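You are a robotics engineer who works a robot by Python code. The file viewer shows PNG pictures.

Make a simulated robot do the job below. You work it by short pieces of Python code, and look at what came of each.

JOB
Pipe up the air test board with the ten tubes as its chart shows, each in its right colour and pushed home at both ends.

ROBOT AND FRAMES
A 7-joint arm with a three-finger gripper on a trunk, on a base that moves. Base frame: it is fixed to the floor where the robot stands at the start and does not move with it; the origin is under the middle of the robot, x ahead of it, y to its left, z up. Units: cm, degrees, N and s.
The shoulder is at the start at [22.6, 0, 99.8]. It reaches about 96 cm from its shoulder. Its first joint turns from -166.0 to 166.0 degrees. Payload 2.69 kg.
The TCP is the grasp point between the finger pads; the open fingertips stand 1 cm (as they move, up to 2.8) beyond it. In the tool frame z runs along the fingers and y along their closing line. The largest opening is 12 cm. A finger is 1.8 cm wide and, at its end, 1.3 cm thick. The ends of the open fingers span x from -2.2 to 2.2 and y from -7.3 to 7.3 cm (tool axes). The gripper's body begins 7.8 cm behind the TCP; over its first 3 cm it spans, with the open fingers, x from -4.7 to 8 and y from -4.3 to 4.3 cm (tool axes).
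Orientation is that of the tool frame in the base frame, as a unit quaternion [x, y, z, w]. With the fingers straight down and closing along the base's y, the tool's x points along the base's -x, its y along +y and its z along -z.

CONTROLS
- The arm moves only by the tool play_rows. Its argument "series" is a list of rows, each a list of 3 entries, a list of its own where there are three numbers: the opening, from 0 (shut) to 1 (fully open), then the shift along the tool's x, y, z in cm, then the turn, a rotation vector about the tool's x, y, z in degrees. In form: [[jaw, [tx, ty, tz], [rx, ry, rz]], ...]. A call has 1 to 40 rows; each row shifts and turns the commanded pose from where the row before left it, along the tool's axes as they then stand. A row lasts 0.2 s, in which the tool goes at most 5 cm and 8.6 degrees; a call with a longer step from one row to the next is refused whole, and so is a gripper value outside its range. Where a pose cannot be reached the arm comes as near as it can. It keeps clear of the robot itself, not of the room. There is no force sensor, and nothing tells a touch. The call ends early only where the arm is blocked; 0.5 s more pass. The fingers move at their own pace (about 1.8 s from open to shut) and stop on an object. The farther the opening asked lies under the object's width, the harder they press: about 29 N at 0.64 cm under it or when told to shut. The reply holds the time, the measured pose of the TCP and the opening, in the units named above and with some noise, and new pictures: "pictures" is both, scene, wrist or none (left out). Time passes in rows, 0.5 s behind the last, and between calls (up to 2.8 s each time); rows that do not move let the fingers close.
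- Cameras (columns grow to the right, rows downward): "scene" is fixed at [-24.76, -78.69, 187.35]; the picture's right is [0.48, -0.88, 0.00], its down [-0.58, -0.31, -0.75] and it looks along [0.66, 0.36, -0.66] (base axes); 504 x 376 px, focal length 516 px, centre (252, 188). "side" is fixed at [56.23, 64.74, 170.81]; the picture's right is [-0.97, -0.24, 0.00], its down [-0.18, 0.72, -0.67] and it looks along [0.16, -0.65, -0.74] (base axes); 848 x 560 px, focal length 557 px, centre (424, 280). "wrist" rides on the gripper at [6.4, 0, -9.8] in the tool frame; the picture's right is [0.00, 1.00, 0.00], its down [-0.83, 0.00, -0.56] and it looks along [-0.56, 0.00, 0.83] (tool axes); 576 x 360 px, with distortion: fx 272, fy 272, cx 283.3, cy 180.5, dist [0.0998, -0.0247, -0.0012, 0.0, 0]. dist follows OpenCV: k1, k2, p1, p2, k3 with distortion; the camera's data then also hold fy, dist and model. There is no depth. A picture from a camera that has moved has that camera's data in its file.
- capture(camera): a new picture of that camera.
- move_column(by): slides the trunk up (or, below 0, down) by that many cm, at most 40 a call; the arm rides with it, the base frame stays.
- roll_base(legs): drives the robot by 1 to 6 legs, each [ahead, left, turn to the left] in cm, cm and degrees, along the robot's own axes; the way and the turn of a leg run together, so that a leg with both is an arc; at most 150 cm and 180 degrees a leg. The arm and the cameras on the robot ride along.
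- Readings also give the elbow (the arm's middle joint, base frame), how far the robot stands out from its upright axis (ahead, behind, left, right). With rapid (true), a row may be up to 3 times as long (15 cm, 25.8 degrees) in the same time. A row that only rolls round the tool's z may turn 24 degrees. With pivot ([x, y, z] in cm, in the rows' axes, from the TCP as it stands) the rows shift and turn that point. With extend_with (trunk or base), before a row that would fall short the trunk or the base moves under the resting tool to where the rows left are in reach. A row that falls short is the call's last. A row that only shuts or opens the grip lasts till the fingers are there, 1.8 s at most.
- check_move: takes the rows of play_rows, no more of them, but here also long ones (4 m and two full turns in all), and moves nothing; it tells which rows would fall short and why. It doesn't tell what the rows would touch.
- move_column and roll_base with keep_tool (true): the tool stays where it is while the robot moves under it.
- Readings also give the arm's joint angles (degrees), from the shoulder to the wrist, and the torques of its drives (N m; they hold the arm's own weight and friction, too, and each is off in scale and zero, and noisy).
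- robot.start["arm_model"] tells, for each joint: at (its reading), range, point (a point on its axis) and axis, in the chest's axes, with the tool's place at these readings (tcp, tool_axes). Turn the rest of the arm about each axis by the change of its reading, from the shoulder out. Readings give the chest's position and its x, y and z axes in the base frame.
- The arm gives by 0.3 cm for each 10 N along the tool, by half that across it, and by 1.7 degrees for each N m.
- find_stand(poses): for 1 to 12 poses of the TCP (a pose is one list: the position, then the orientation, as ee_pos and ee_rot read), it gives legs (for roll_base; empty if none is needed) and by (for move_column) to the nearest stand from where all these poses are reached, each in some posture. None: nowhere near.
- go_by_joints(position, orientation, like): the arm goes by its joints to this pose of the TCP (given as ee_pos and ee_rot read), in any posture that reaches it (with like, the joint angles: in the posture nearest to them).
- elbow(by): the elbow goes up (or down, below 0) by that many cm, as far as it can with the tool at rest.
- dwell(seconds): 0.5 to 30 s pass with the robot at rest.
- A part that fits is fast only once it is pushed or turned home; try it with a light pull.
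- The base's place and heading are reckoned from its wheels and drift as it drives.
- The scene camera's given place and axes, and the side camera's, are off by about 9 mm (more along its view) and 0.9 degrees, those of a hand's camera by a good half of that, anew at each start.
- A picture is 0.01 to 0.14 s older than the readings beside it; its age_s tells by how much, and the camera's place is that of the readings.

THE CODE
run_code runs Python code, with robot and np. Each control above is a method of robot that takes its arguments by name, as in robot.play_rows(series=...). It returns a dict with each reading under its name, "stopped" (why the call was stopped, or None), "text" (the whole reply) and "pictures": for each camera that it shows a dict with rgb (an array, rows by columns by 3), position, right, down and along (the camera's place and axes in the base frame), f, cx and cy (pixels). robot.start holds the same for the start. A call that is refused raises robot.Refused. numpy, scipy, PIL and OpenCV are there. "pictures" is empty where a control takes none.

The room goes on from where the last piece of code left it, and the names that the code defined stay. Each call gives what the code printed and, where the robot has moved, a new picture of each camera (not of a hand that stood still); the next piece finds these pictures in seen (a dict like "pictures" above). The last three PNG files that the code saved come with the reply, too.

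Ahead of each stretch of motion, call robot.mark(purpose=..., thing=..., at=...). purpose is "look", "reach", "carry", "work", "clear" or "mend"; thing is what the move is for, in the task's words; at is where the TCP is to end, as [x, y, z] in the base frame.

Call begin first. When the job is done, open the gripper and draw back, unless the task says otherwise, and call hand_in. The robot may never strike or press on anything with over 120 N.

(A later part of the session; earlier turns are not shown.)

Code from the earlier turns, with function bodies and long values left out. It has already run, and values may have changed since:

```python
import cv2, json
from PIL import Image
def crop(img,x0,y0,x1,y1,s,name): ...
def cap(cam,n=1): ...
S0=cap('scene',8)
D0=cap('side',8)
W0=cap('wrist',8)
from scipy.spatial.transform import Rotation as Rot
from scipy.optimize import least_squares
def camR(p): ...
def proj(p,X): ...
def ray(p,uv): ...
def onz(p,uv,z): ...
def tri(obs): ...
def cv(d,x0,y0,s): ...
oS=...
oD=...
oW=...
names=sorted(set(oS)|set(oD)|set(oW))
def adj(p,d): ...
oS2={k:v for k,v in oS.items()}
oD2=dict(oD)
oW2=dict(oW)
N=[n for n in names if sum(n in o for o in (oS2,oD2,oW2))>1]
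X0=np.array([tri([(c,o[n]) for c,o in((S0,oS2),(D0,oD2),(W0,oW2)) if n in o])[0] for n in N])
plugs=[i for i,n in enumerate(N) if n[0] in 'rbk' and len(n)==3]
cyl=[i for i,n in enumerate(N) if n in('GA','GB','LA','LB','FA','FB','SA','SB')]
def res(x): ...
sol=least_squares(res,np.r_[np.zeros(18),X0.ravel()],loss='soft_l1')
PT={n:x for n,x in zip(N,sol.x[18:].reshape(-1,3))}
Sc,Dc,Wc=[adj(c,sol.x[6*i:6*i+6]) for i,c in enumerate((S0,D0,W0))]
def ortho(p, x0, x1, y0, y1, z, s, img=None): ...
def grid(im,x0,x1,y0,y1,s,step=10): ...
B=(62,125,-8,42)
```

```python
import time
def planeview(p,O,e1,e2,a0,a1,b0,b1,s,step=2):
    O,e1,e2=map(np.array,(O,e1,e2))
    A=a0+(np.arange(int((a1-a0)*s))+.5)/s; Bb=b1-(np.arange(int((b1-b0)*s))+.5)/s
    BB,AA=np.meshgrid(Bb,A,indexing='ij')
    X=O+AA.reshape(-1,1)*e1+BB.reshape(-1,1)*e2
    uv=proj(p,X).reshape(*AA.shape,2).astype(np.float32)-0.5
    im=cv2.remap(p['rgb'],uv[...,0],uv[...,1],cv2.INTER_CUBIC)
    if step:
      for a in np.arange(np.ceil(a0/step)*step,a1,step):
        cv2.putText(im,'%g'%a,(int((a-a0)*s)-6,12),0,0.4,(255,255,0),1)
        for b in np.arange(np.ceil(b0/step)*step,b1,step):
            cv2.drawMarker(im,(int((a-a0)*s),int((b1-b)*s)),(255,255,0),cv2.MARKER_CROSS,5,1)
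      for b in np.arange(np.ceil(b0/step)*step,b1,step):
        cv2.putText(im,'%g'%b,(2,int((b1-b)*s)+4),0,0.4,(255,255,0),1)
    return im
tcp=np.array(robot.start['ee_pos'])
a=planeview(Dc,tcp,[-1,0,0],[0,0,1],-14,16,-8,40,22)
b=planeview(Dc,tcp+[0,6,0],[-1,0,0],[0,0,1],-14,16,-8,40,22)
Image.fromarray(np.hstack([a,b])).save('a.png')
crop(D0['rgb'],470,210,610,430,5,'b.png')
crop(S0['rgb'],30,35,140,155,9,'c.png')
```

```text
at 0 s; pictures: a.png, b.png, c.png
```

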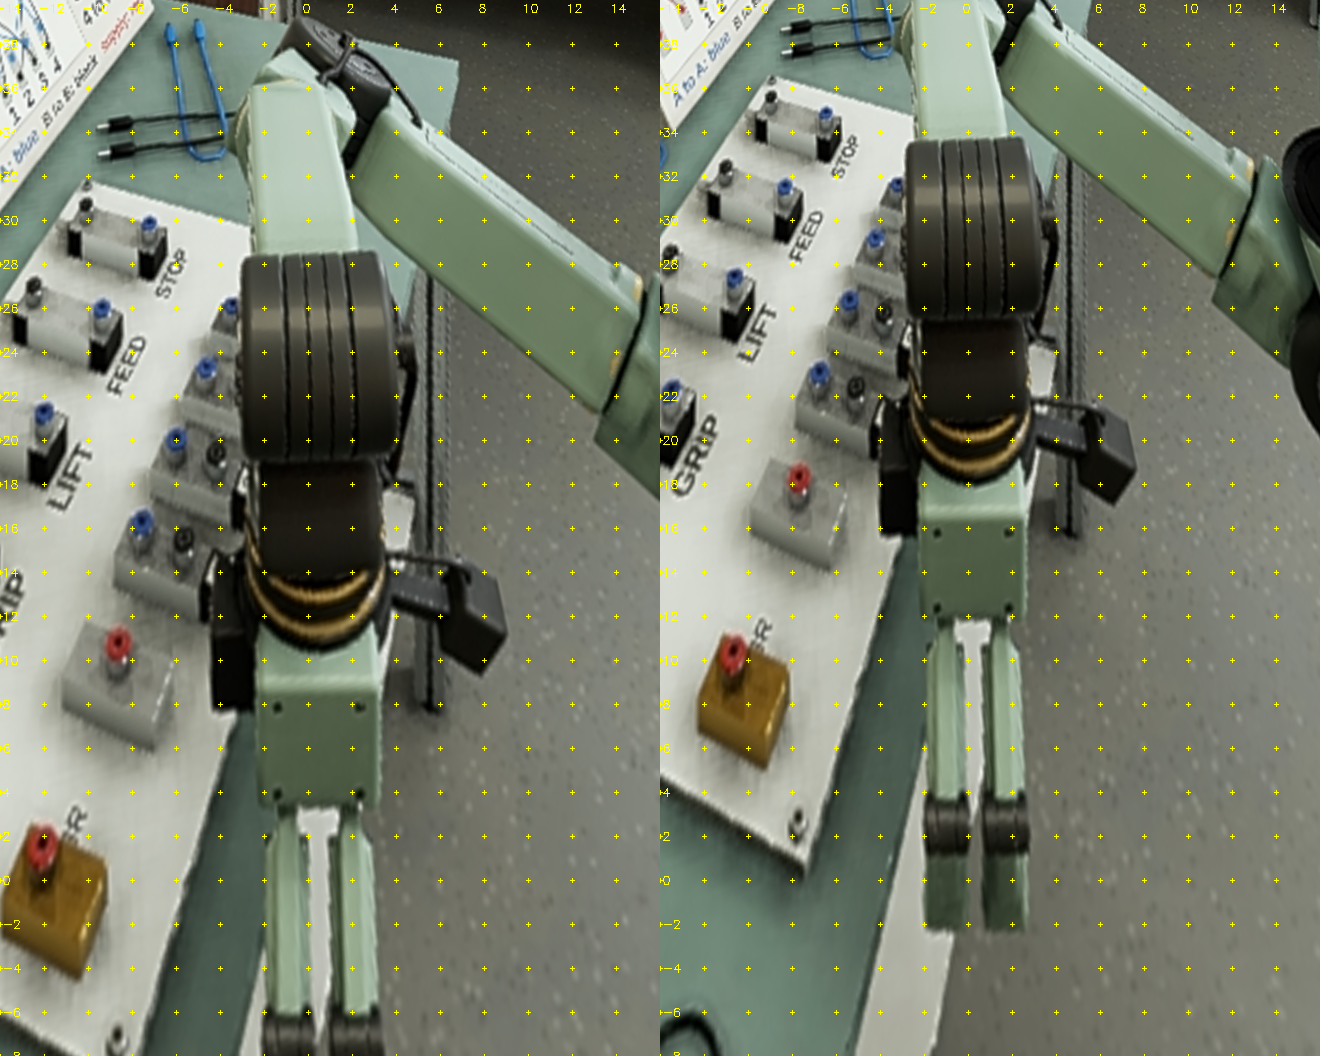

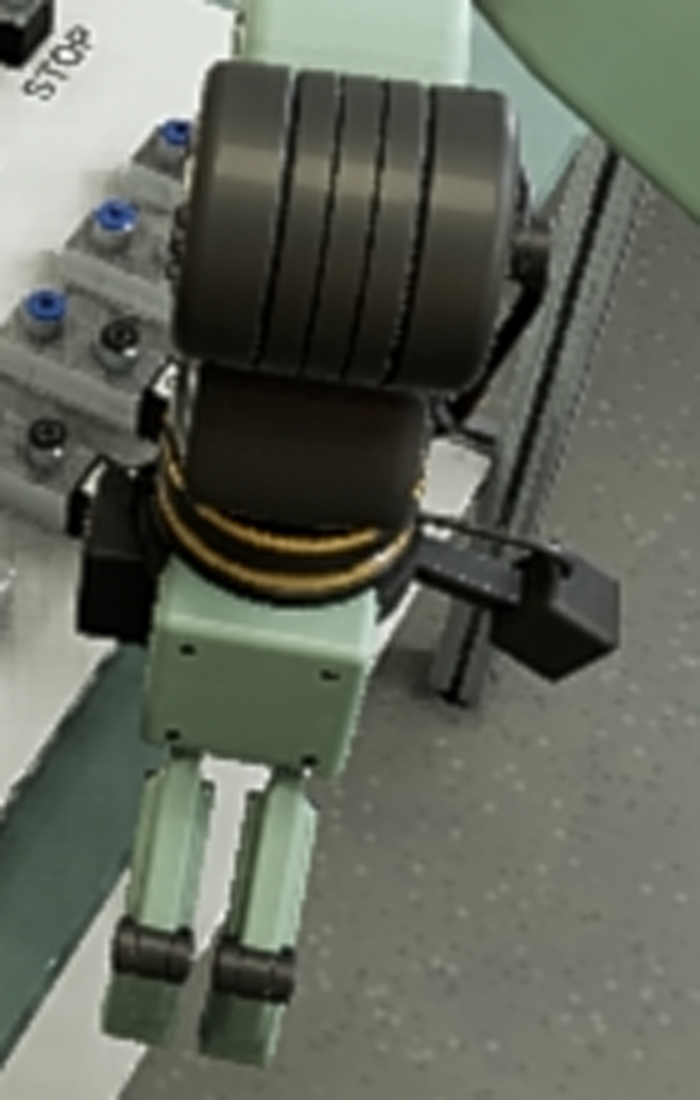

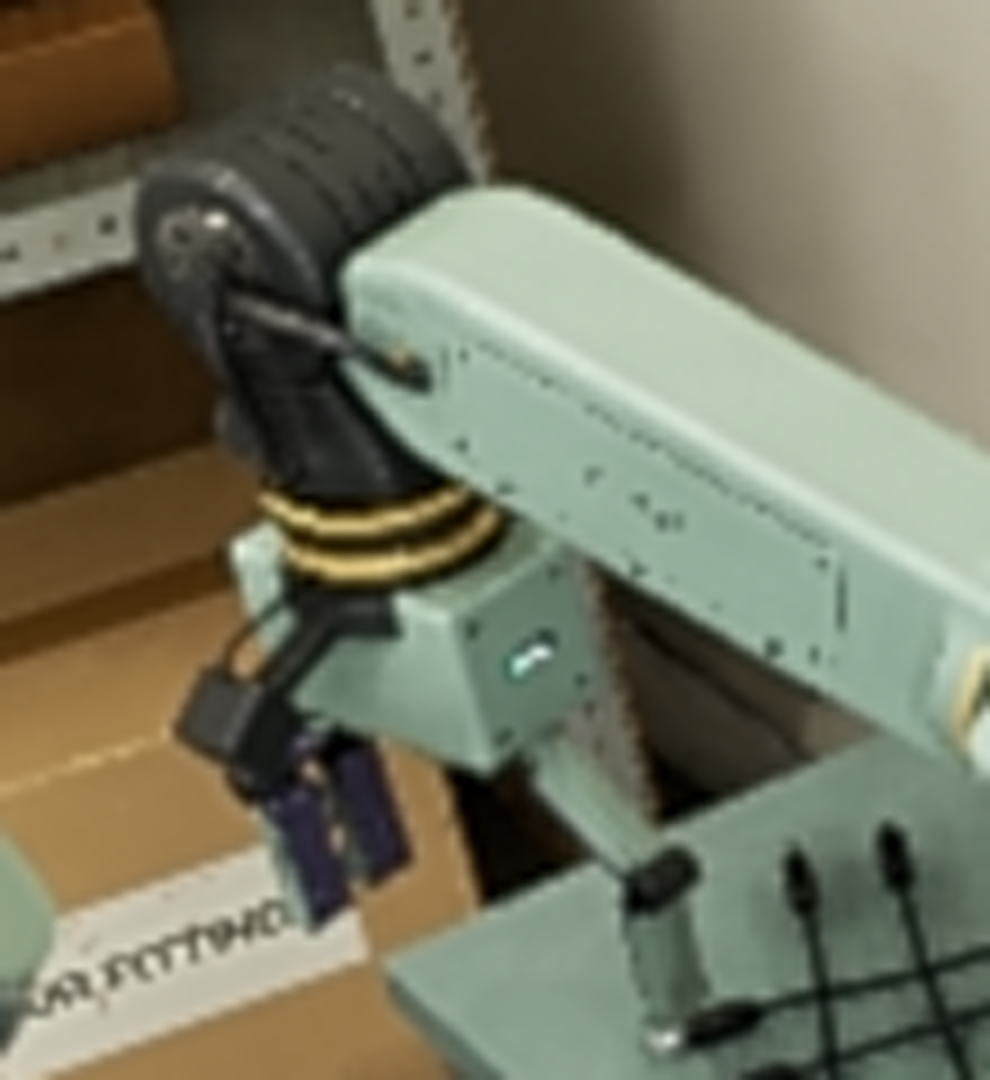

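```python
AM=robot.start['arm_model']; q0=np.array(AM['at']); QR=np.array(AM['range']); JP=np.array(AM['point']); JA=np.array(AM['axis']); JA=JA/np.linalg.norm(JA,axis=1)[:,None]
TA=np.array(AM['tool_axes']).T; U_,_,V_=np.linalg.svd(TA); TA=U_@V_; T0=np.array(AM['tcp'])
def rodr(a,t):
    K=np.array([[0,-a[2],a[1]],[a[2],0,-a[0]],[-a[1],a[0],0]]); return np.eye(3)+np.sin(t)*K+(1-np.cos(t))*K@K
def fk(q,full=False):
    R=np.eye(3); t=np.zeros(3); pts=[]; ax=[]
    for i in range(7):
        pts.append(R@JP[i]+t); ax.append(R@JA[i])
        Ri=rodr(JA[i],np.radians(q[i]-q0[i])); t=t+R@(JP[i]-Ri@JP[i]); R=R@Ri
    if full: return R@T0+t,R@TA,np.array(pts),np.array(ax)
    return R@T0+t,R@TA
def ik(p,R,q,it=60,bias=0.0):
    q=np.array(q,float)
    for k in range(it):
        pp,RR,pts,ax=fk(q,True)
        e=np.r_[p-pp,25*Rot.from_matrix(R@RR.T).as_rotvec()]
        if np.linalg.norm(e)<0.01: break
        J=np.r_[np.cross(ax,pp-pts).T,25*ax.T]
        if np.linalg.norm(e)>12: e=e*12/np.linalg.norm(e)
        W=np.ones(7)
        for _ in range(3):
            Jw=J*W; dq=W*(Jw.T@np.linalg.solve(Jw@Jw.T+1.0*np.eye(6),e))
            qn=q+np.degrees(dq); bad=((qn<QR[:,0])|(qn>QR[:,1]))&(W>0)
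            if not bad.any(): break
            W[bad]=0
        q=np.clip(qn,QR[:,0],QR[:,1])
    pp,RR=fk(q); return q,np.linalg.norm(np.r_[p-pp,25*Rot.from_matrix(R@RR.T).as_rotvec()])
rng=np.random.default_rng(0)
def allik(p,R,n=40):
    out=[]
    for i in range(n):
        q,e=ik(p,R,rng.uniform(QR[:,0],QR[:,1]))
        if e<0.05: out.append(q)
    return out
Rdown=np.diag([-1.,1,-1])
print(fk(np.zeros(7),True))
for q in allik(np.array([60,0,-10.]),Rdown,30)[:8]: print(q,fk(q,True)[2][3])
def Rins(az,beta):
    a=np.radians(az); b=np.radians(beta)
    z=np.array([np.cos(a)*np.cos(b),np.sin(a)*np.cos(b),-np.sin(b)]); x=np.array([np.cos(a)*np.sin(b),np.sin(a)*np.sin(b),np.cos(b)])
    return np.array([x,np.cross(z,x),z]).T
print()
for q in allik(np.array([70,0,-10.]),Rins(0,15),40)[:14]: print(q,fk(q,True)[2][3])
```

```text
(array([ 10.  ,  -0.  , -95.54]), array([[-1.,  0.,  0.],
       [ 0.,  1., -0.],
       [-0., -0., -1.]]), array([[ 10.  ,   0.  ,  10.  ],
       [ 10.  ,   0.  ,   0.  ],
       [ 10.  ,  -0.  , -10.8 ],
       [ 13.53,  -0.01, -36.  ],
       [ 10.  ,   0.  , -47.52],
       [ 10.  ,   0.  , -72.  ],
       [  9.99,  -0.  , -79.  ]]), array([[ 0.,  0., -1.],
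       [-0., -1.,  0.],
       [-0., -0., -1.],
       [-0., -1.,  0.],
       [ 0.,  0., -1.],
       [-0., -1., -0.],
       [ 0., -0., -1.]]))
[-47.09  87.31  67.55  99.77  88.85 112.57 127.61] [36.92 24.16 -0.35]
[ -52.13  119.46   94.79   99.74 -118.56  -81.09  -44.09] [32.11 22.7  17.44]
[  46.17   85.23  -65.58   99.76  -90.78  114.85 -127.62] [ 37.24 -23.75  -1.54]
[  52.34  116.49  -92.18   99.76  -64.13   83.74 -134.54] [ 32.51 -23.4   15.94]
[  52.34  116.61  -92.28   99.76  -64.03   83.63 -134.59] [ 32.49 -23.38  16.  ]
[-49.95  95.75  75.01  99.77  81.56 103.69 128.39] [35.61 25.15  4.51]
[  46.96   87.08  -67.33   99.75   90.93 -112.83   52.4 ] [ 36.96 -24.11  -0.47]
[-51.84 122.05  97.13  99.77  59.01  78.83 137.21] [31.76 22.01 18.73]

[  21.7    21.26  -24.08  128.81    1.4   -73.35 -171.95] [ 25.45  -4.61 -32.38]
[-45.43  29.26  51.77 128.81  -3.63 -72.78 158.62] [ 25.66  11.94 -30.34]
[-61.77 103.81 103.69 128.82  -9.71 -61.89  75.95] [29.66 29.35  7.78]
[  62.87   98.81 -101.02  128.82    9.91  -62.77  -81.66] [ 29.35 -30.18   4.85]
[116.1  -60.45 -97.97 128.82  -8.35 -69.16 123.27] [ 27.02  26.8  -17.33]
[-52.07  34.5   60.44 128.81  -4.68 -72.33 152.04] [ 25.84  15.32 -28.69]
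[-45.47  29.29  51.82 128.81  -3.64 -72.78 158.59] [ 25.66  11.96 -30.33]
[115.43 -65.68 -95.15 128.82  -8.85 -68.37 117.69] [ 27.32  28.23 -14.54]
[  33.04   23.84  -36.98  128.81    2.29  -73.19 -166.68] [ 25.51  -7.57 -31.79]
[-45.18  29.11  51.46 128.81  -3.6  -72.8  158.83] [ 25.66  11.83 -30.39]
[-35.37  24.58  39.66 128.81  -2.51 -73.13 165.43] [ 25.53   8.25 -31.61]
[ 149.78  -23.03 -146.28  128.81   -2.05  -73.24  168.13] [ 25.49   6.75 -31.98]
[-54.9  121.69 115.56 128.82  -8.13 -58.91  54.39] [30.68 23.88 17.61]
[115.48 -65.24 -95.38 128.81  -8.81 -68.44 118.16] [ 27.29  28.12 -14.78]
at 0 s; pictures: none, as the robot has not moved
```

```python
from scipy.spatial.transform import Slerp
from scipy.ndimage import gaussian_filter1d
import pickle
ez=np.array([0,0,1.])
def dirz(az): return np.array([np.cos(np.radians(az)),np.sin(np.radians(az)),0])
def Rpick(az,th,ph=0):
    s=dirz(az); t=np.radians(th)
    z=-ez*np.cos(t)+s*np.sin(t); x=-s*np.cos(t)-ez*np.sin(t); R=np.array([x,np.cross(z,x),z]).T
    R2=rodr(s,np.radians(ph))@R
    if ph and (R2[2,1]>0)!=(ph>0): R2=rodr(s,-np.radians(ph))@R
    return R2
ST={'p':np.array(robot.start['ee_pos']),'R':Rot.from_quat(robot.start['ee_rot']).as_matrix(),'jaw':1.0,'last':robot.start,'epoch':0}
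def meas(r): return np.array(r['ee_pos']),Rot.from_quat(r['ee_rot']).as_matrix()
def resync(r=None):
    ST['p'],ST['R']=meas(r or ST['last'])
def plan(wps,v=4.2,w=7.8,blend=1.5,start=None,ease=True):
    # wps: list of (pos,R,jaw or None); returns poses per row
    p0,R0,j0=start or (ST['p'],ST['R'],ST['jaw'])
    Ps=[np.array(p0,float)];Qs=[Rot.from_matrix(R0)];Js=[j0]
    for wp in wps:
        Ps.append(np.array(wp[0],float));Qs.append(Rot.from_matrix(wp[1]));Js.append(Js[-1] if len(wp)<3 or wp[2] is None else wp[2])
    T=[0]
    for i in range(1,len(Ps)):
        T.append(T[-1]+max(np.linalg.norm(Ps[i]-Ps[i-1])/v,np.degrees((Qs[i-1].inv()*Qs[i]).magnitude())/w,1e-3))
    T=np.array(T); n=max(int(T[-1]*20),20); t=np.linspace(0,T[-1],n+1)
    Pd=np.array([np.interp(t,T,np.array(Ps)[:,k]) for k in range(3)]).T
    Qd=Slerp(T,Rot.concatenate(Qs))(t).as_quat()
    for i in range(1,len(Qd)):
        if Qd[i]@Qd[i-1]<0: Qd[i]*=-1
    Jd=np.interp(t,T,Js)
    if len(wps)>1 and blend>0:
        sg=blend/v*n/T[-1]; m=min(int(4*sg)+1,n)
        def sm(A):
            E=np.r_[2*A[0]-A[m:0:-1],A,2*A[-1]-A[-2:-m-2:-1]]
            return gaussian_filter1d(E,sg,axis=0,mode='nearest')[m:-m]
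        Pe,Qe=Pd[-1].copy(),Qd[-1].copy(); Pd=sm(Pd); Qd=sm(Qd); Pd[-1]=Pe; Qd[-1]=Qe
    Qd=Rot.from_quat(Qd)
    N=int(np.ceil(T[-1]-1e-6))
    if ease and N>=2:
        ws=np.r_[0.45,np.ones(max(int(np.ceil(T[-1]-1.4)),0)),0.65,0.3]
    else: ws=np.ones(max(N,1))
    tt=np.cumsum(ws)/ws.sum()*T[-1]; tt[-1]=T[-1]
    Pr=np.array([np.interp(tt,t,Pd[:,k]) for k in range(3)]).T
    Rr=Slerp(t,Qd)(np.clip(tt,0,t[-1])).as_matrix(); Jr=np.interp(tt,t,Jd)
    return [(Pr[i],Rr[i],float(Jr[i])) for i in range(len(tt))]
def torows(poses,start=None):
    p,R=(start or (ST['p'],ST['R']))[:2]; rows=[]
    for pp,RR,j in poses:
        rows.append([float(np.clip(j,0,1)),[float(x) for x in R.T@(pp-p)],[float(x) for x in np.degrees(Rot.from_matrix(R.T@RR).as_rotvec())]]); p,R=pp,RR
    return rows
def report(r):
    p,R=meas(r)
    print('t',r['t'],'pos',p,'err',p-ST['p'],'rot err',np.degrees(Rot.from_matrix(R@ST['R'].T).as_rotvec()),'open',r['opening'],'stopped',r['stopped'])
    print('  q',r['joint angles'],'elbow',r['elbow'],'chest z',r['chest position'][2])
def play(poses,quiet=False,**kw):
    for i in range(0,len(poses),40):
        ch=poses[i:i+40]
        r=robot.play_rows(series=torows(ch),**kw)
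        ST['p'],ST['R'],ST['jaw']=ch[-1]; ST['last']=r
        if r['stopped']:
            print('STOPPED:',r['text']); report(r); resync(r); raise RuntimeError('stopped')
    if not quiet: report(r)
    return r
def go(wps,quiet=False,**kw): return play(plan(wps,**kw),quiet)
def check(wps,**kw):
    ps=plan(wps,**kw)
    if len(ps)>40:
        k=int(np.ceil(len(ps)/39)); ps=ps[k-1::k]+[ps[-1]]
    r=robot.check_move(series=torows(ps)); print(r['text']); return r
def roll(legs,**kw):
    r=robot.roll_base(legs=legs,**kw); ST['last']=r; ST['epoch']+=1; print(r['text']); resync(r); return r
def mark(purpose,thing,at): robot.mark(purpose=purpose,thing=thing,at=[round(float(x),1) for x in at])
VIEWS=[]
def wv(n=4,tag=''):
    p=cap('wrist',n); p['epoch']=ST['epoch']; p['tag']=tag; p['last']={k:v for k,v in ST['last'].items() if k!='pictures'}; VIEWS.append(p); return p
W0['epoch']=0; W0['tag']='start'; VIEWS.append(W0)
print(W0['r'].keys())
r=robot.capture(camera='wrist'); print({k:v for k,v in r['pictures']['wrist'].items() if k!='rgb'})
r=robot.capture(camera='wrist'); print({k:v for k,v in r['pictures']['wrist'].items() if k!='rgb'})
mark('reach','red tube',[100.5,-2.4,85.5])
r=roll([[21,13,0]])
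```

```text
dict_keys(['stopped', 'text', 'taken'])
{'position': array([ 47.59,  19.38, 113.52]), 'right': array([-0.,  1., -0.]), 'down': array([0.83, 0.  , 0.56]), 'along': array([ 0.56,  0.  , -0.83]), 'f': 272.0, 'cx': 283.3, 'cy': 180.5, 'fy': 272.0, 'dist': array([ 0.1 , -0.02, -0.  ,  0.  ,  0.  ]), 'model': 'radial', 'age_s': 0.028}
{'position': array([ 47.59,  19.38, 113.52]), 'right': array([-0.,  1., -0.]), 'down': array([0.83, 0.  , 0.56]), 'along': array([ 0.56,  0.  , -0.83]), 'f': 272.0, 'cx': 283.3, 'cy': 180.5, 'fy': 272.0, 'dist': array([ 0.1 , -0.02, -0.  ,  0.  ,  0.  ]), 'model': 'radial', 'age_s': 0.028}
t: 2.1
ee_pos: [74.76, 32.13, 103.98]
ee_rot: [0.002, 1.0, 0.001, 0.0]
opening: 12.03
joint angles: [30.7, 111.1, -59.1, 111.9, -57.4, 108.0, -87.5]
joint torques: [0.05, 13.09, 8.02, -5.2, -0.07, -0.1, 0.06]
elbow: [73.14, -1.67, 114.64]
trunk travel left (down, up): [-57.5, 3.8]
robot x, y, heading: [20.76, 13.1, -0.0]
stands out: [61.1, 30.6, 30.6, 30.6]
chest position: [33.3, 12.92, 99.71]
chest axes: [[1.0, -0.003, -0.0002], [0.003, 1.0, -0.0001], [0.0002, 0.0001, 1.0]]
at 2 s; pictures: scene, wrist, side
```

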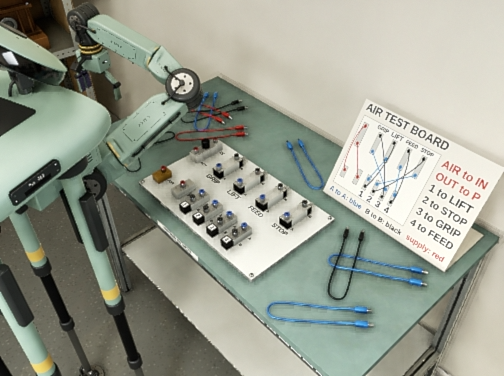

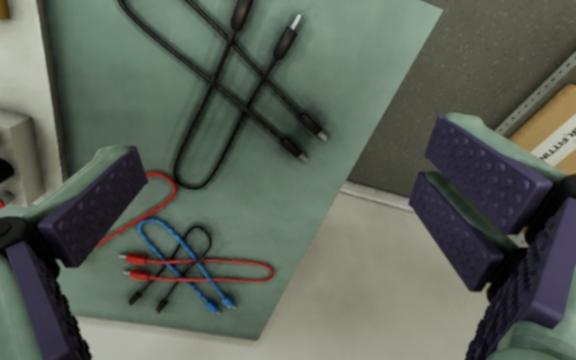

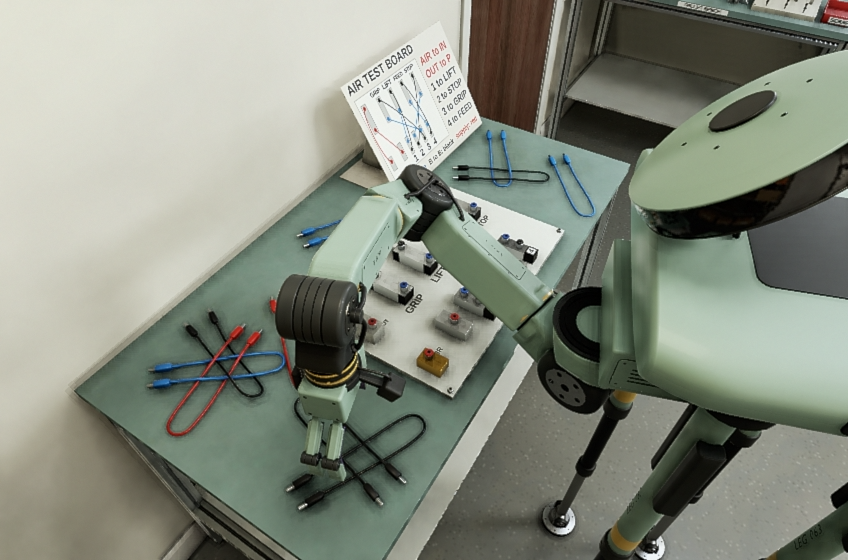

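```python
W1=wv(1,'after roll')
def relcam(p,r):
    t,R=meas(r); return R.T@(p['position']-t), np.degrees(Rot.from_matrix(R.T@camR(p)@Rc0.T).as_rotvec())
Rc0=np.array([[0,1,0],[-0.83,0,-0.56],[-0.56,0,0.83]]).T; U_,_,V_=np.linalg.svd(Rc0); Rc0=U_@V_
print(relcam(W0,robot.start),relcam(W1,ST['last']),relcam(seen['wrist'],ST['last']))
print(np.abs(seen['wrist']['rgb'].astype(int)-W1['rgb']).mean())
TH=18
Rp=Rpick(-33,TH,6); print(Rp)
pp=np.array([100.5,-2.4,82.67])-Rp@np.array([0.3,0,2.3])
Ri=Rins(71,TH); pi_=PT['IN']-Ri@np.array([-1.8,0,3.0])
r=check([(pp+[-6,4,14],Rp,0.3),(pp,Rp),(pp+[0,0,10],Rp),(pi_+[0,0,6],Ri),(pi_,Ri)])
print({k:v for k,v in r.items() if k!='text'})
def simq(poses,q=None):
    r=ST['last']; q=np.array(r['joint angles']) if q is None else q
    C=np.array(r['chest position']); A=np.array(r['chest axes']).T; out=[]
    for p,R,j in poses:
        q,e=ik(A.T@(p-C),A.T@R,q); out.append((q,e,A@fk(q,True)[2][3]+C))
    return out
for q,e,el in simq(plan([(pp+[-6,4,14],Rp,0.3),(pp,Rp),(pp+[0,0,10],Rp),(pi_+[0,0,6],Ri),(pi_,Ri)]))[::3]: print(q,round(e,2),el)
```

```text
(array([ 6.45, -0.2 , -9.7 ]), array([ 0.12,  0.15, -0.26])) (array([ 6.54,  0.06, -9.55]), array([ 0.14,  0.26, -0.23])) (array([ 6.54,  0.06, -9.55]), array([ 0.14,  0.26, -0.23]))
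8.701748971193416
[[-0.78  0.54  0.31]
 [ 0.55  0.83 -0.08]
 [-0.31  0.1  -0.95]]
every row is in reach
{'stopped': None, 'every row is in reach': '', 'pictures': {}}
[ 33.59 110.35 -58.37 112.68 -58.48 108.51 -88.16] 0.0 [ 72.49  -3.02 113.96]
[ 48.55 104.94 -57.84 114.72 -69.18 109.58 -93.52] 0.0 [ 68.17 -10.92 110.8 ]
[  59.14  100.23  -60.24  111.34  -82.02  107.53 -100.52] 0.0 [ 63.85 -15.75 107.82]
[  64.15   95.37  -65.82  105.23  -94.33  101.3  -106.41] 0.0 [ 61.67 -17.9  104.52]
[  63.72   87.75  -75.46  100.39 -104.33   92.53 -112.02] 0.0 [ 62.21 -17.94  99.18]
[  61.42   94.1   -67.55   93.45  -95.29   99.08 -112.53] 0.0 [ 63.2  -17.06 103.63]
[  63.06   89.57  -62.26   88.39  -83.38  102.41 -101.77] 0.0 [ 62.3  -17.86 101.08]
[ 66.28  83.52 -58.05  86.53 -72.53 102.7  -88.79] 0.0 [ 60.41 -18.9   97.5 ]
[ 71.21  75.71 -55.16  88.66 -63.12  99.32 -74.28] 0.0 [ 57.33 -19.72  92.77]
[ 77.85  66.13 -53.99  94.69 -56.13  92.29 -59.13] 0.0 [ 53.09 -19.55  87.04]
[ 83.6   56.05 -57.35  99.27 -57.09  88.18 -55.29] 0.0 [ 49.6  -17.54  81.19]
at 2 s; pictures: scene, wrist, side
```

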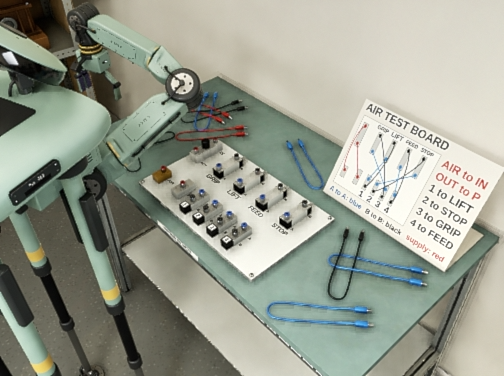

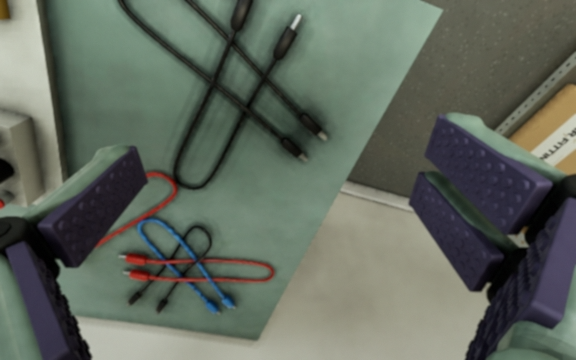

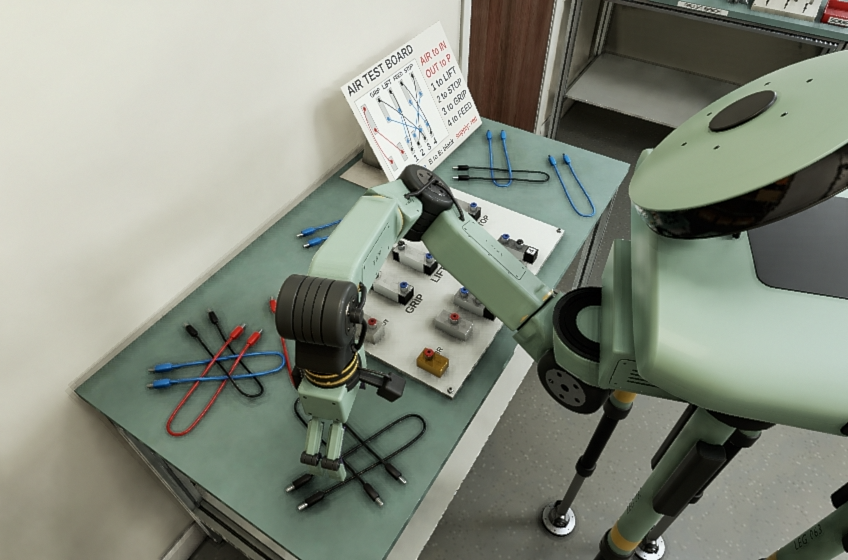

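```python
# use the mean of the known readings for the commanded pose
ST['p']=np.array([74.75,32.2,103.9]); ST['R']=Rot.from_quat([0.001,1,0.0005,0]).as_matrix()
mark('reach','red tube',pp)
Rm=Rpick(-30,12,3)
r=go([(np.array([80,8,101.]),Rm,0.45)])
W2=wv(1,'way1')
print(relcam(W2,r))
for q,e,el in simq([(ST['p'],ST['R'],0)]): print(q,round(e,2),el)
crop(W2['rgb'],0,0,576,360,2.5,'a.png')
```

```text
t 4.1 pos [ 80.11   7.94 101.02] err [ 0.11 -0.06  0.02] rot err [0.14 0.16 0.13] open 5.41 stopped None
  q [74.3, 108.5, -57.4, 123.5, -67.6, 101.0, -93.4] elbow [55.29, -18.48, 113.3] chest z 99.72
(array([ 6.48, -0.07, -9.64]), array([-0.03,  0.24, -0.27]))
[ 74.46 108.61 -57.17 123.69 -67.52 101.09 -93.26] 0.0 [ 55.04 -18.59 113.03]
at 4 s; pictures: scene, wrist, side, a.png
```

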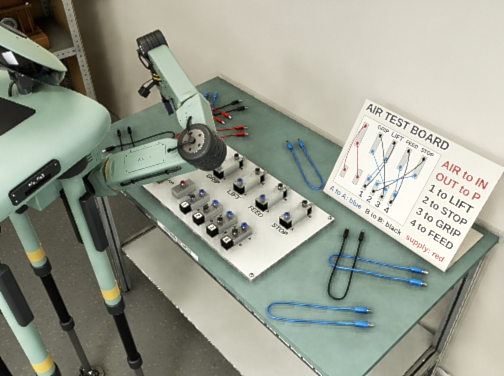

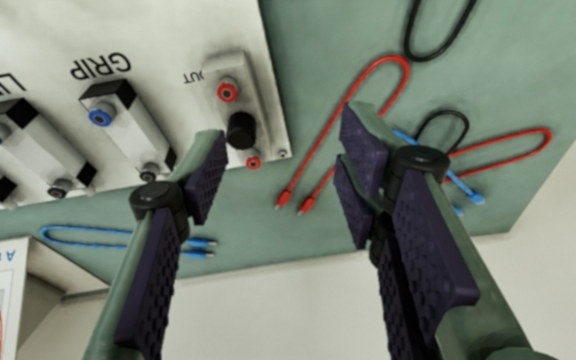

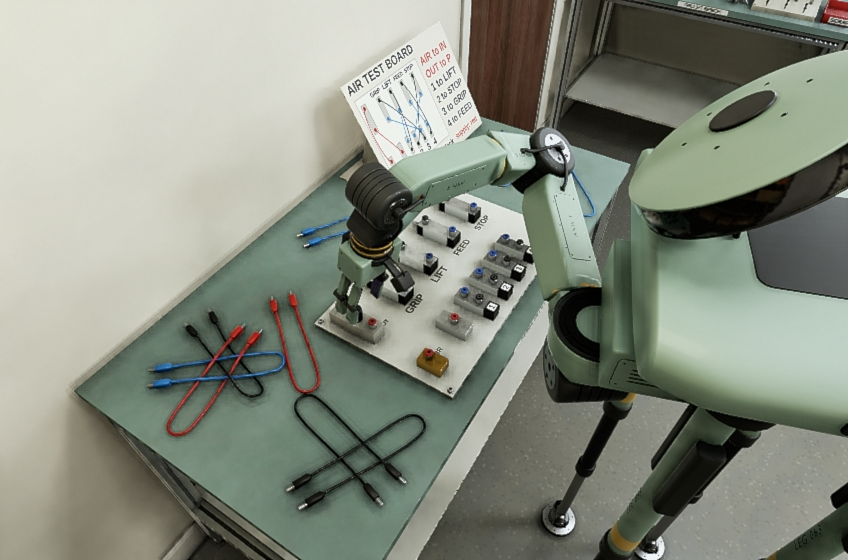

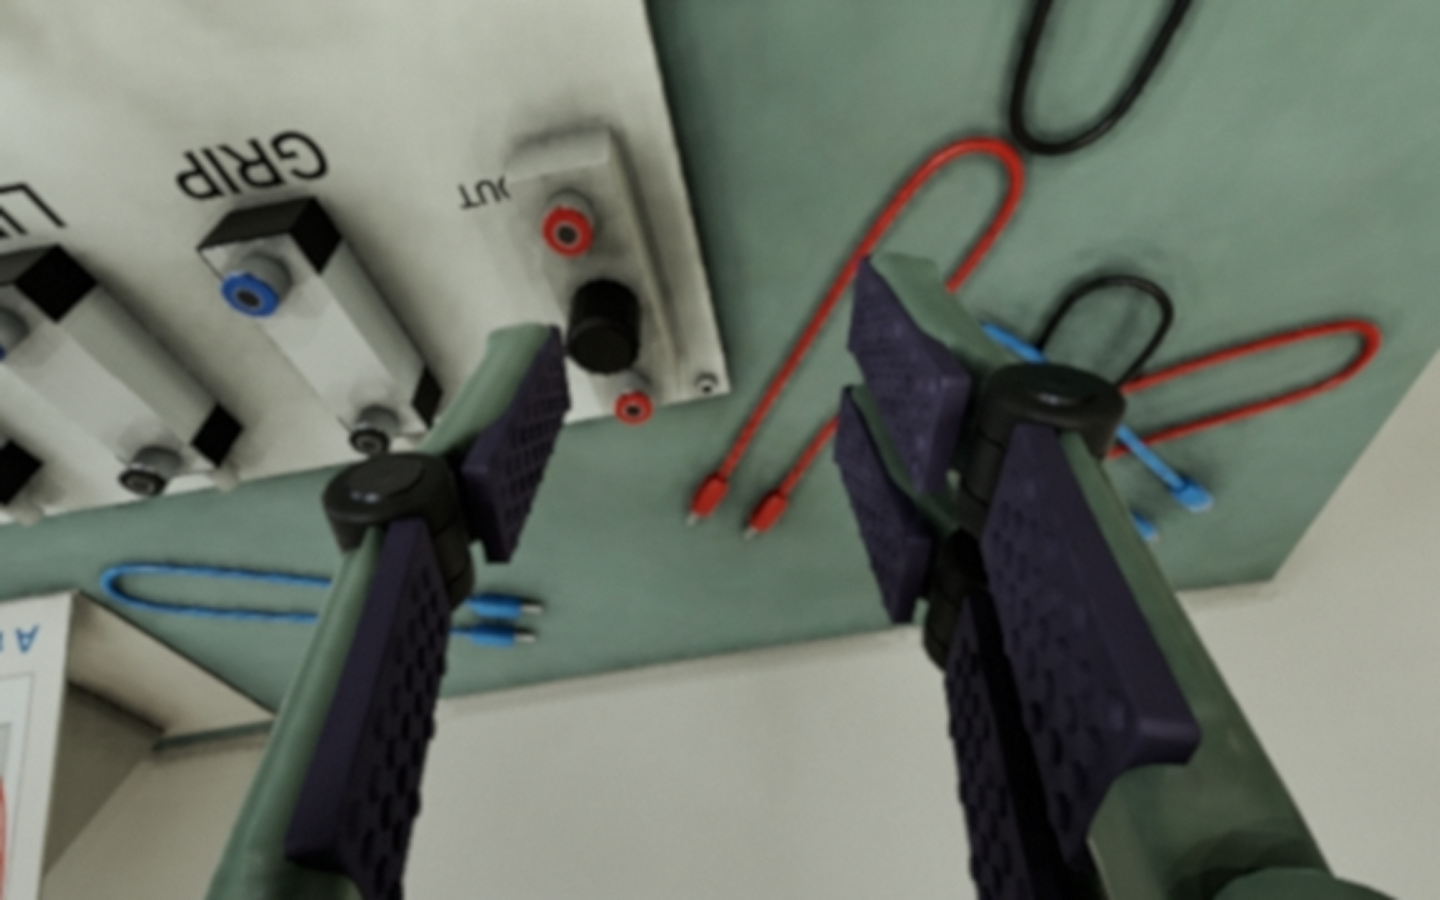

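```python
print(tri([(Dc,np.array([355,309.3])),(W2,np.array([604,345])/2.5)]))
r=go([(pp+[-1.5,1,5],Rp,0.26)])
W3=wv(1,'hover r1b')
print(relcam(W3,r))
crop(W3['rgb'],0,0,576,360,2.5,'a.png')
crop(seen['side']['rgb'],240,230,380,350,8,'b.png') if False else None
D1=cap('side'); crop(D1['rgb'],240,220,400,350,8,'b.png')
S1=cap('scene'); crop(S1['rgb'],180,60,300,160,10,'c.png')
```

```text
(array([84.96,  1.37, 88.15]), [np.float64(1.0486598178787416), np.float64(2.1807090444606057)])
t 6.2 pos [98.54 -1.2  89.89] err [ 0.03  0.17 -0.05] rot err [-0.09  0.08 -0.14] open 3.11 stopped None
  q [65.7, 99.2, -79.3, 101.8, -93.8, 87.1, -108.9] elbow [61.01, -18.25, 106.47] chest z 99.71
(array([ 6.53, -0.06, -9.64]), array([ 0.07,  0.26, -0.22]))
at 6 s; pictures: scene, wrist, side, a.png, b.png, c.png
```

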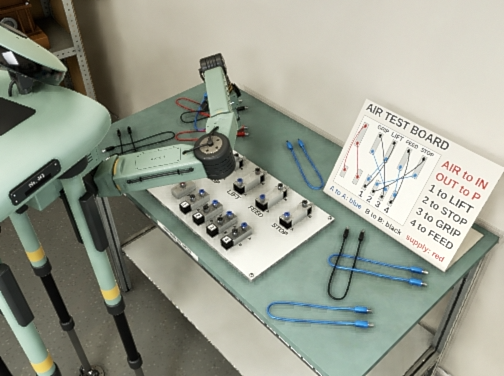

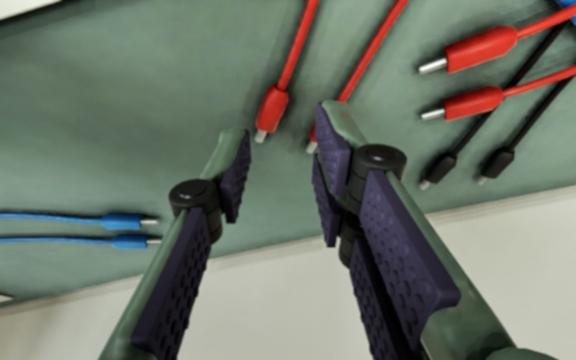

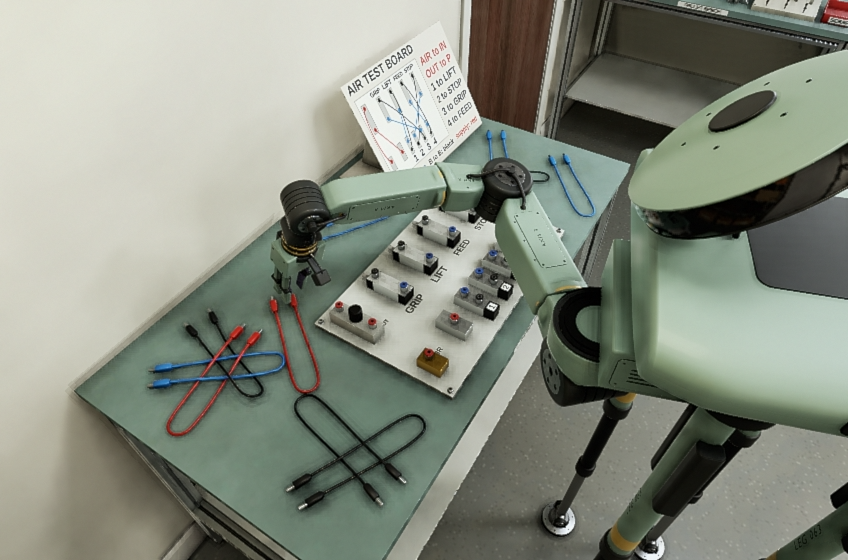

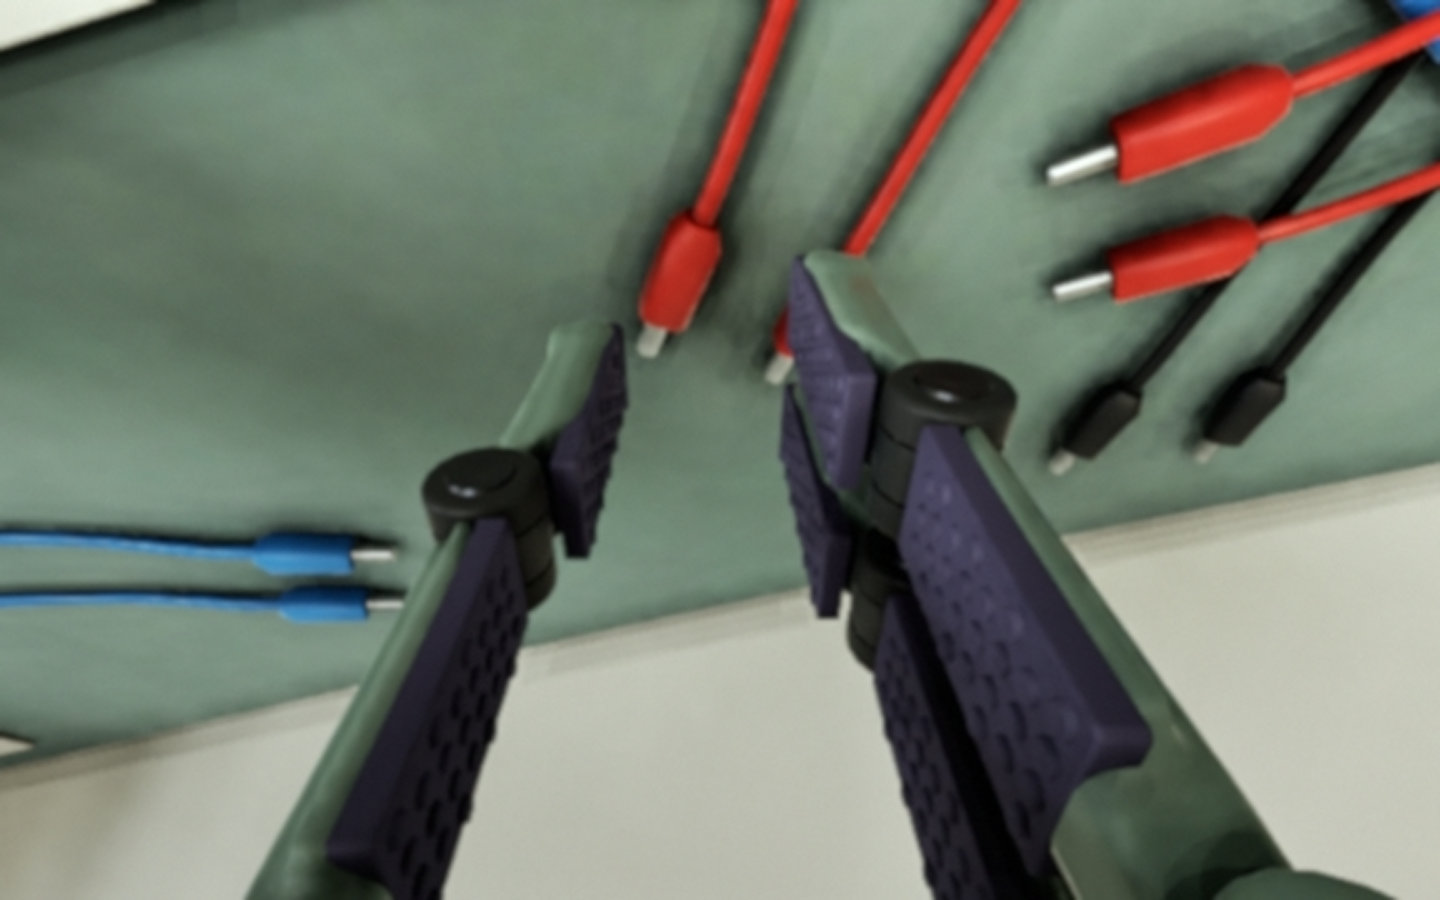

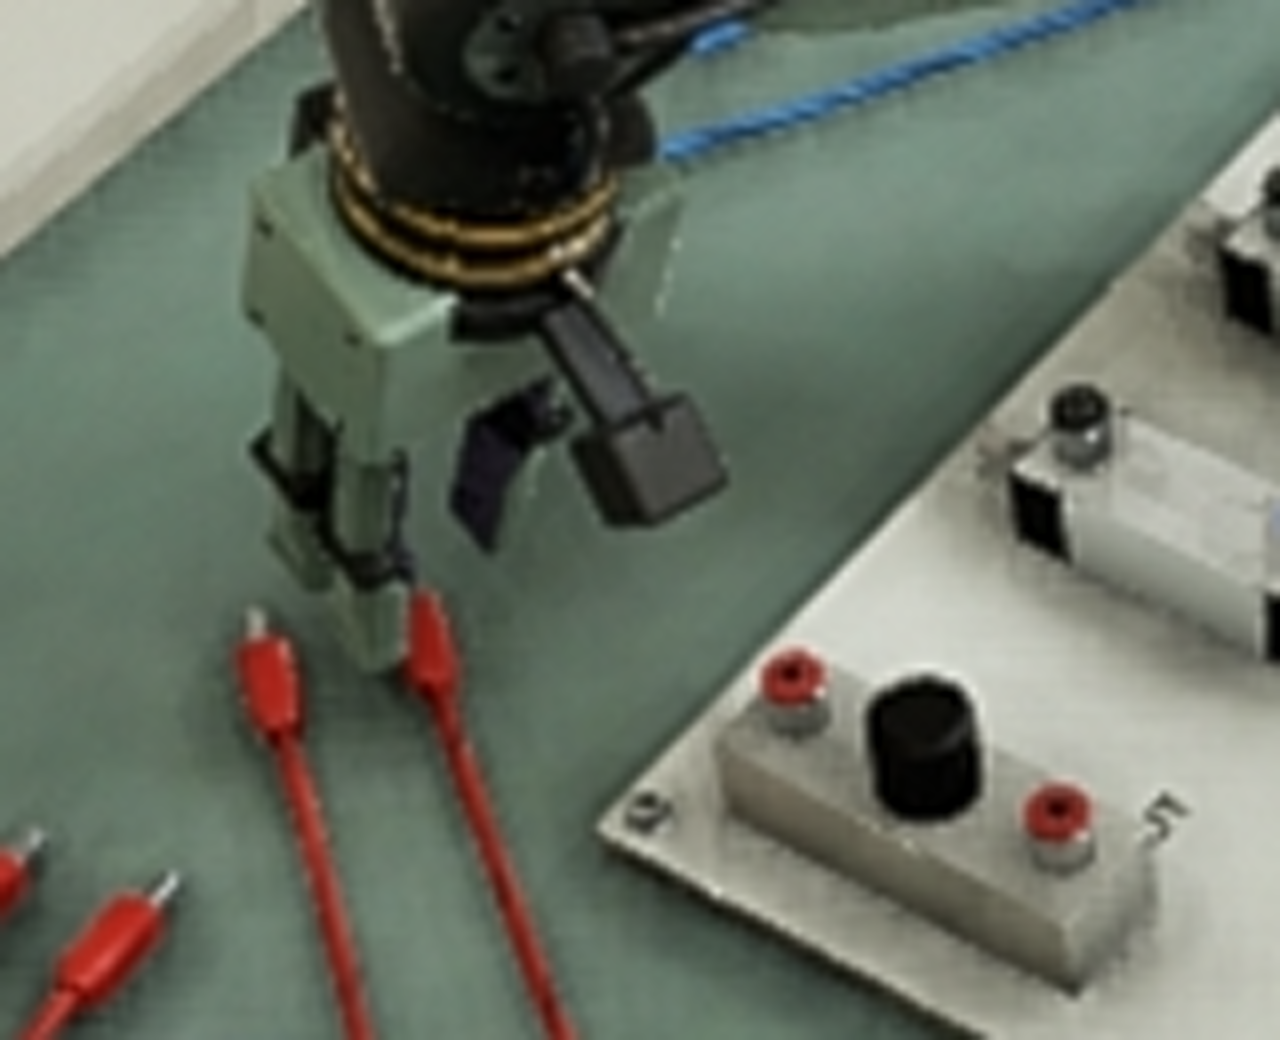

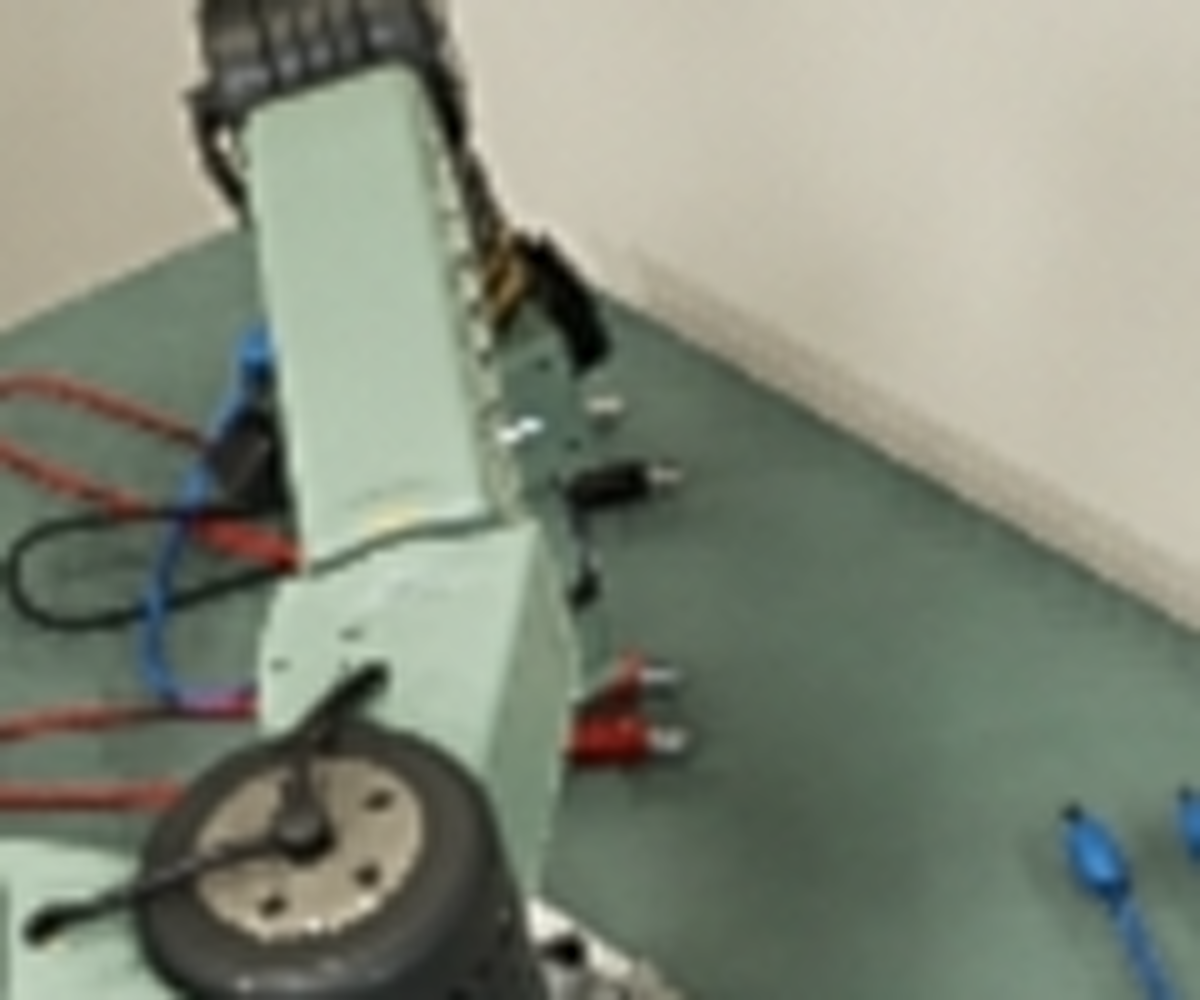

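```python
def zoom(p,x0,y0,x1,y1,s,step=10,gamma=1.0,pts=None,lines=None):
    img=p['rgb'] if isinstance(p,dict) else p
    x0,y0=max(int(x0),0),max(int(y0),0); x1,y1=min(int(x1),img.shape[1]),min(int(y1),img.shape[0])
    c=cv2.resize(img[y0:y1,x0:x1],None,fx=s,fy=s,interpolation=cv2.INTER_CUBIC)
    if gamma!=1: c=(255*(c/255.)**gamma).astype(np.uint8)
    c=np.ascontiguousarray(c)
    if step:
        for x in range(-(-x0//step)*step,x1,step):
            X=int((x-x0)*s); cv2.line(c,(X,0),(X,6),(255,255,0),1); cv2.putText(c,str(x),(X-12,18),0,0.4,(255,255,0),1)
        for y in range(-(-y0//step)*step,y1,step):
            Y=int((y-y0)*s); cv2.line(c,(0,Y),(6,Y),(255,255,0),1); cv2.putText(c,str(y),(8,Y+4),0,0.4,(255,255,0),1)
    for L,col in (lines or []):
        cv2.polylines(c,[np.round(((np.array(L)-[x0,y0])*s-0.5)*16).astype(np.int32)],False,col,1,cv2.LINE_AA,4)
    for q in (pts if pts is not None else []):
        cv2.drawMarker(c,(int((q[0]-x0)*s),int((q[1]-y0)*s)),(0,255,255),cv2.MARKER_CROSS,9,1)
    return c
def save(im,name='a.png'): Image.fromarray(im).save(name)
def hcat(ims):
    h=max(i.shape[0] for i in ims); return np.hstack([np.pad(i,((0,h-i.shape[0]),(0,4),(0,0))) for i in ims])
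def vcat(ims):
    w=max(i.shape[1] for i in ims); return np.vstack([np.pad(i,((0,4),(0,w-i.shape[1]),(0,0))) for i in ims])
save(zoom(W3,210,70,360,200,9,gamma=0.8),'a.png')
save(zoom(W3,410,15,540,190,7,gamma=0.8),'b.png')
save(zoom(W2,190,50,330,225,7,gamma=0.8),'c.png')
```

```text
at 6 s; pictures: a.png, b.png, c.png
```

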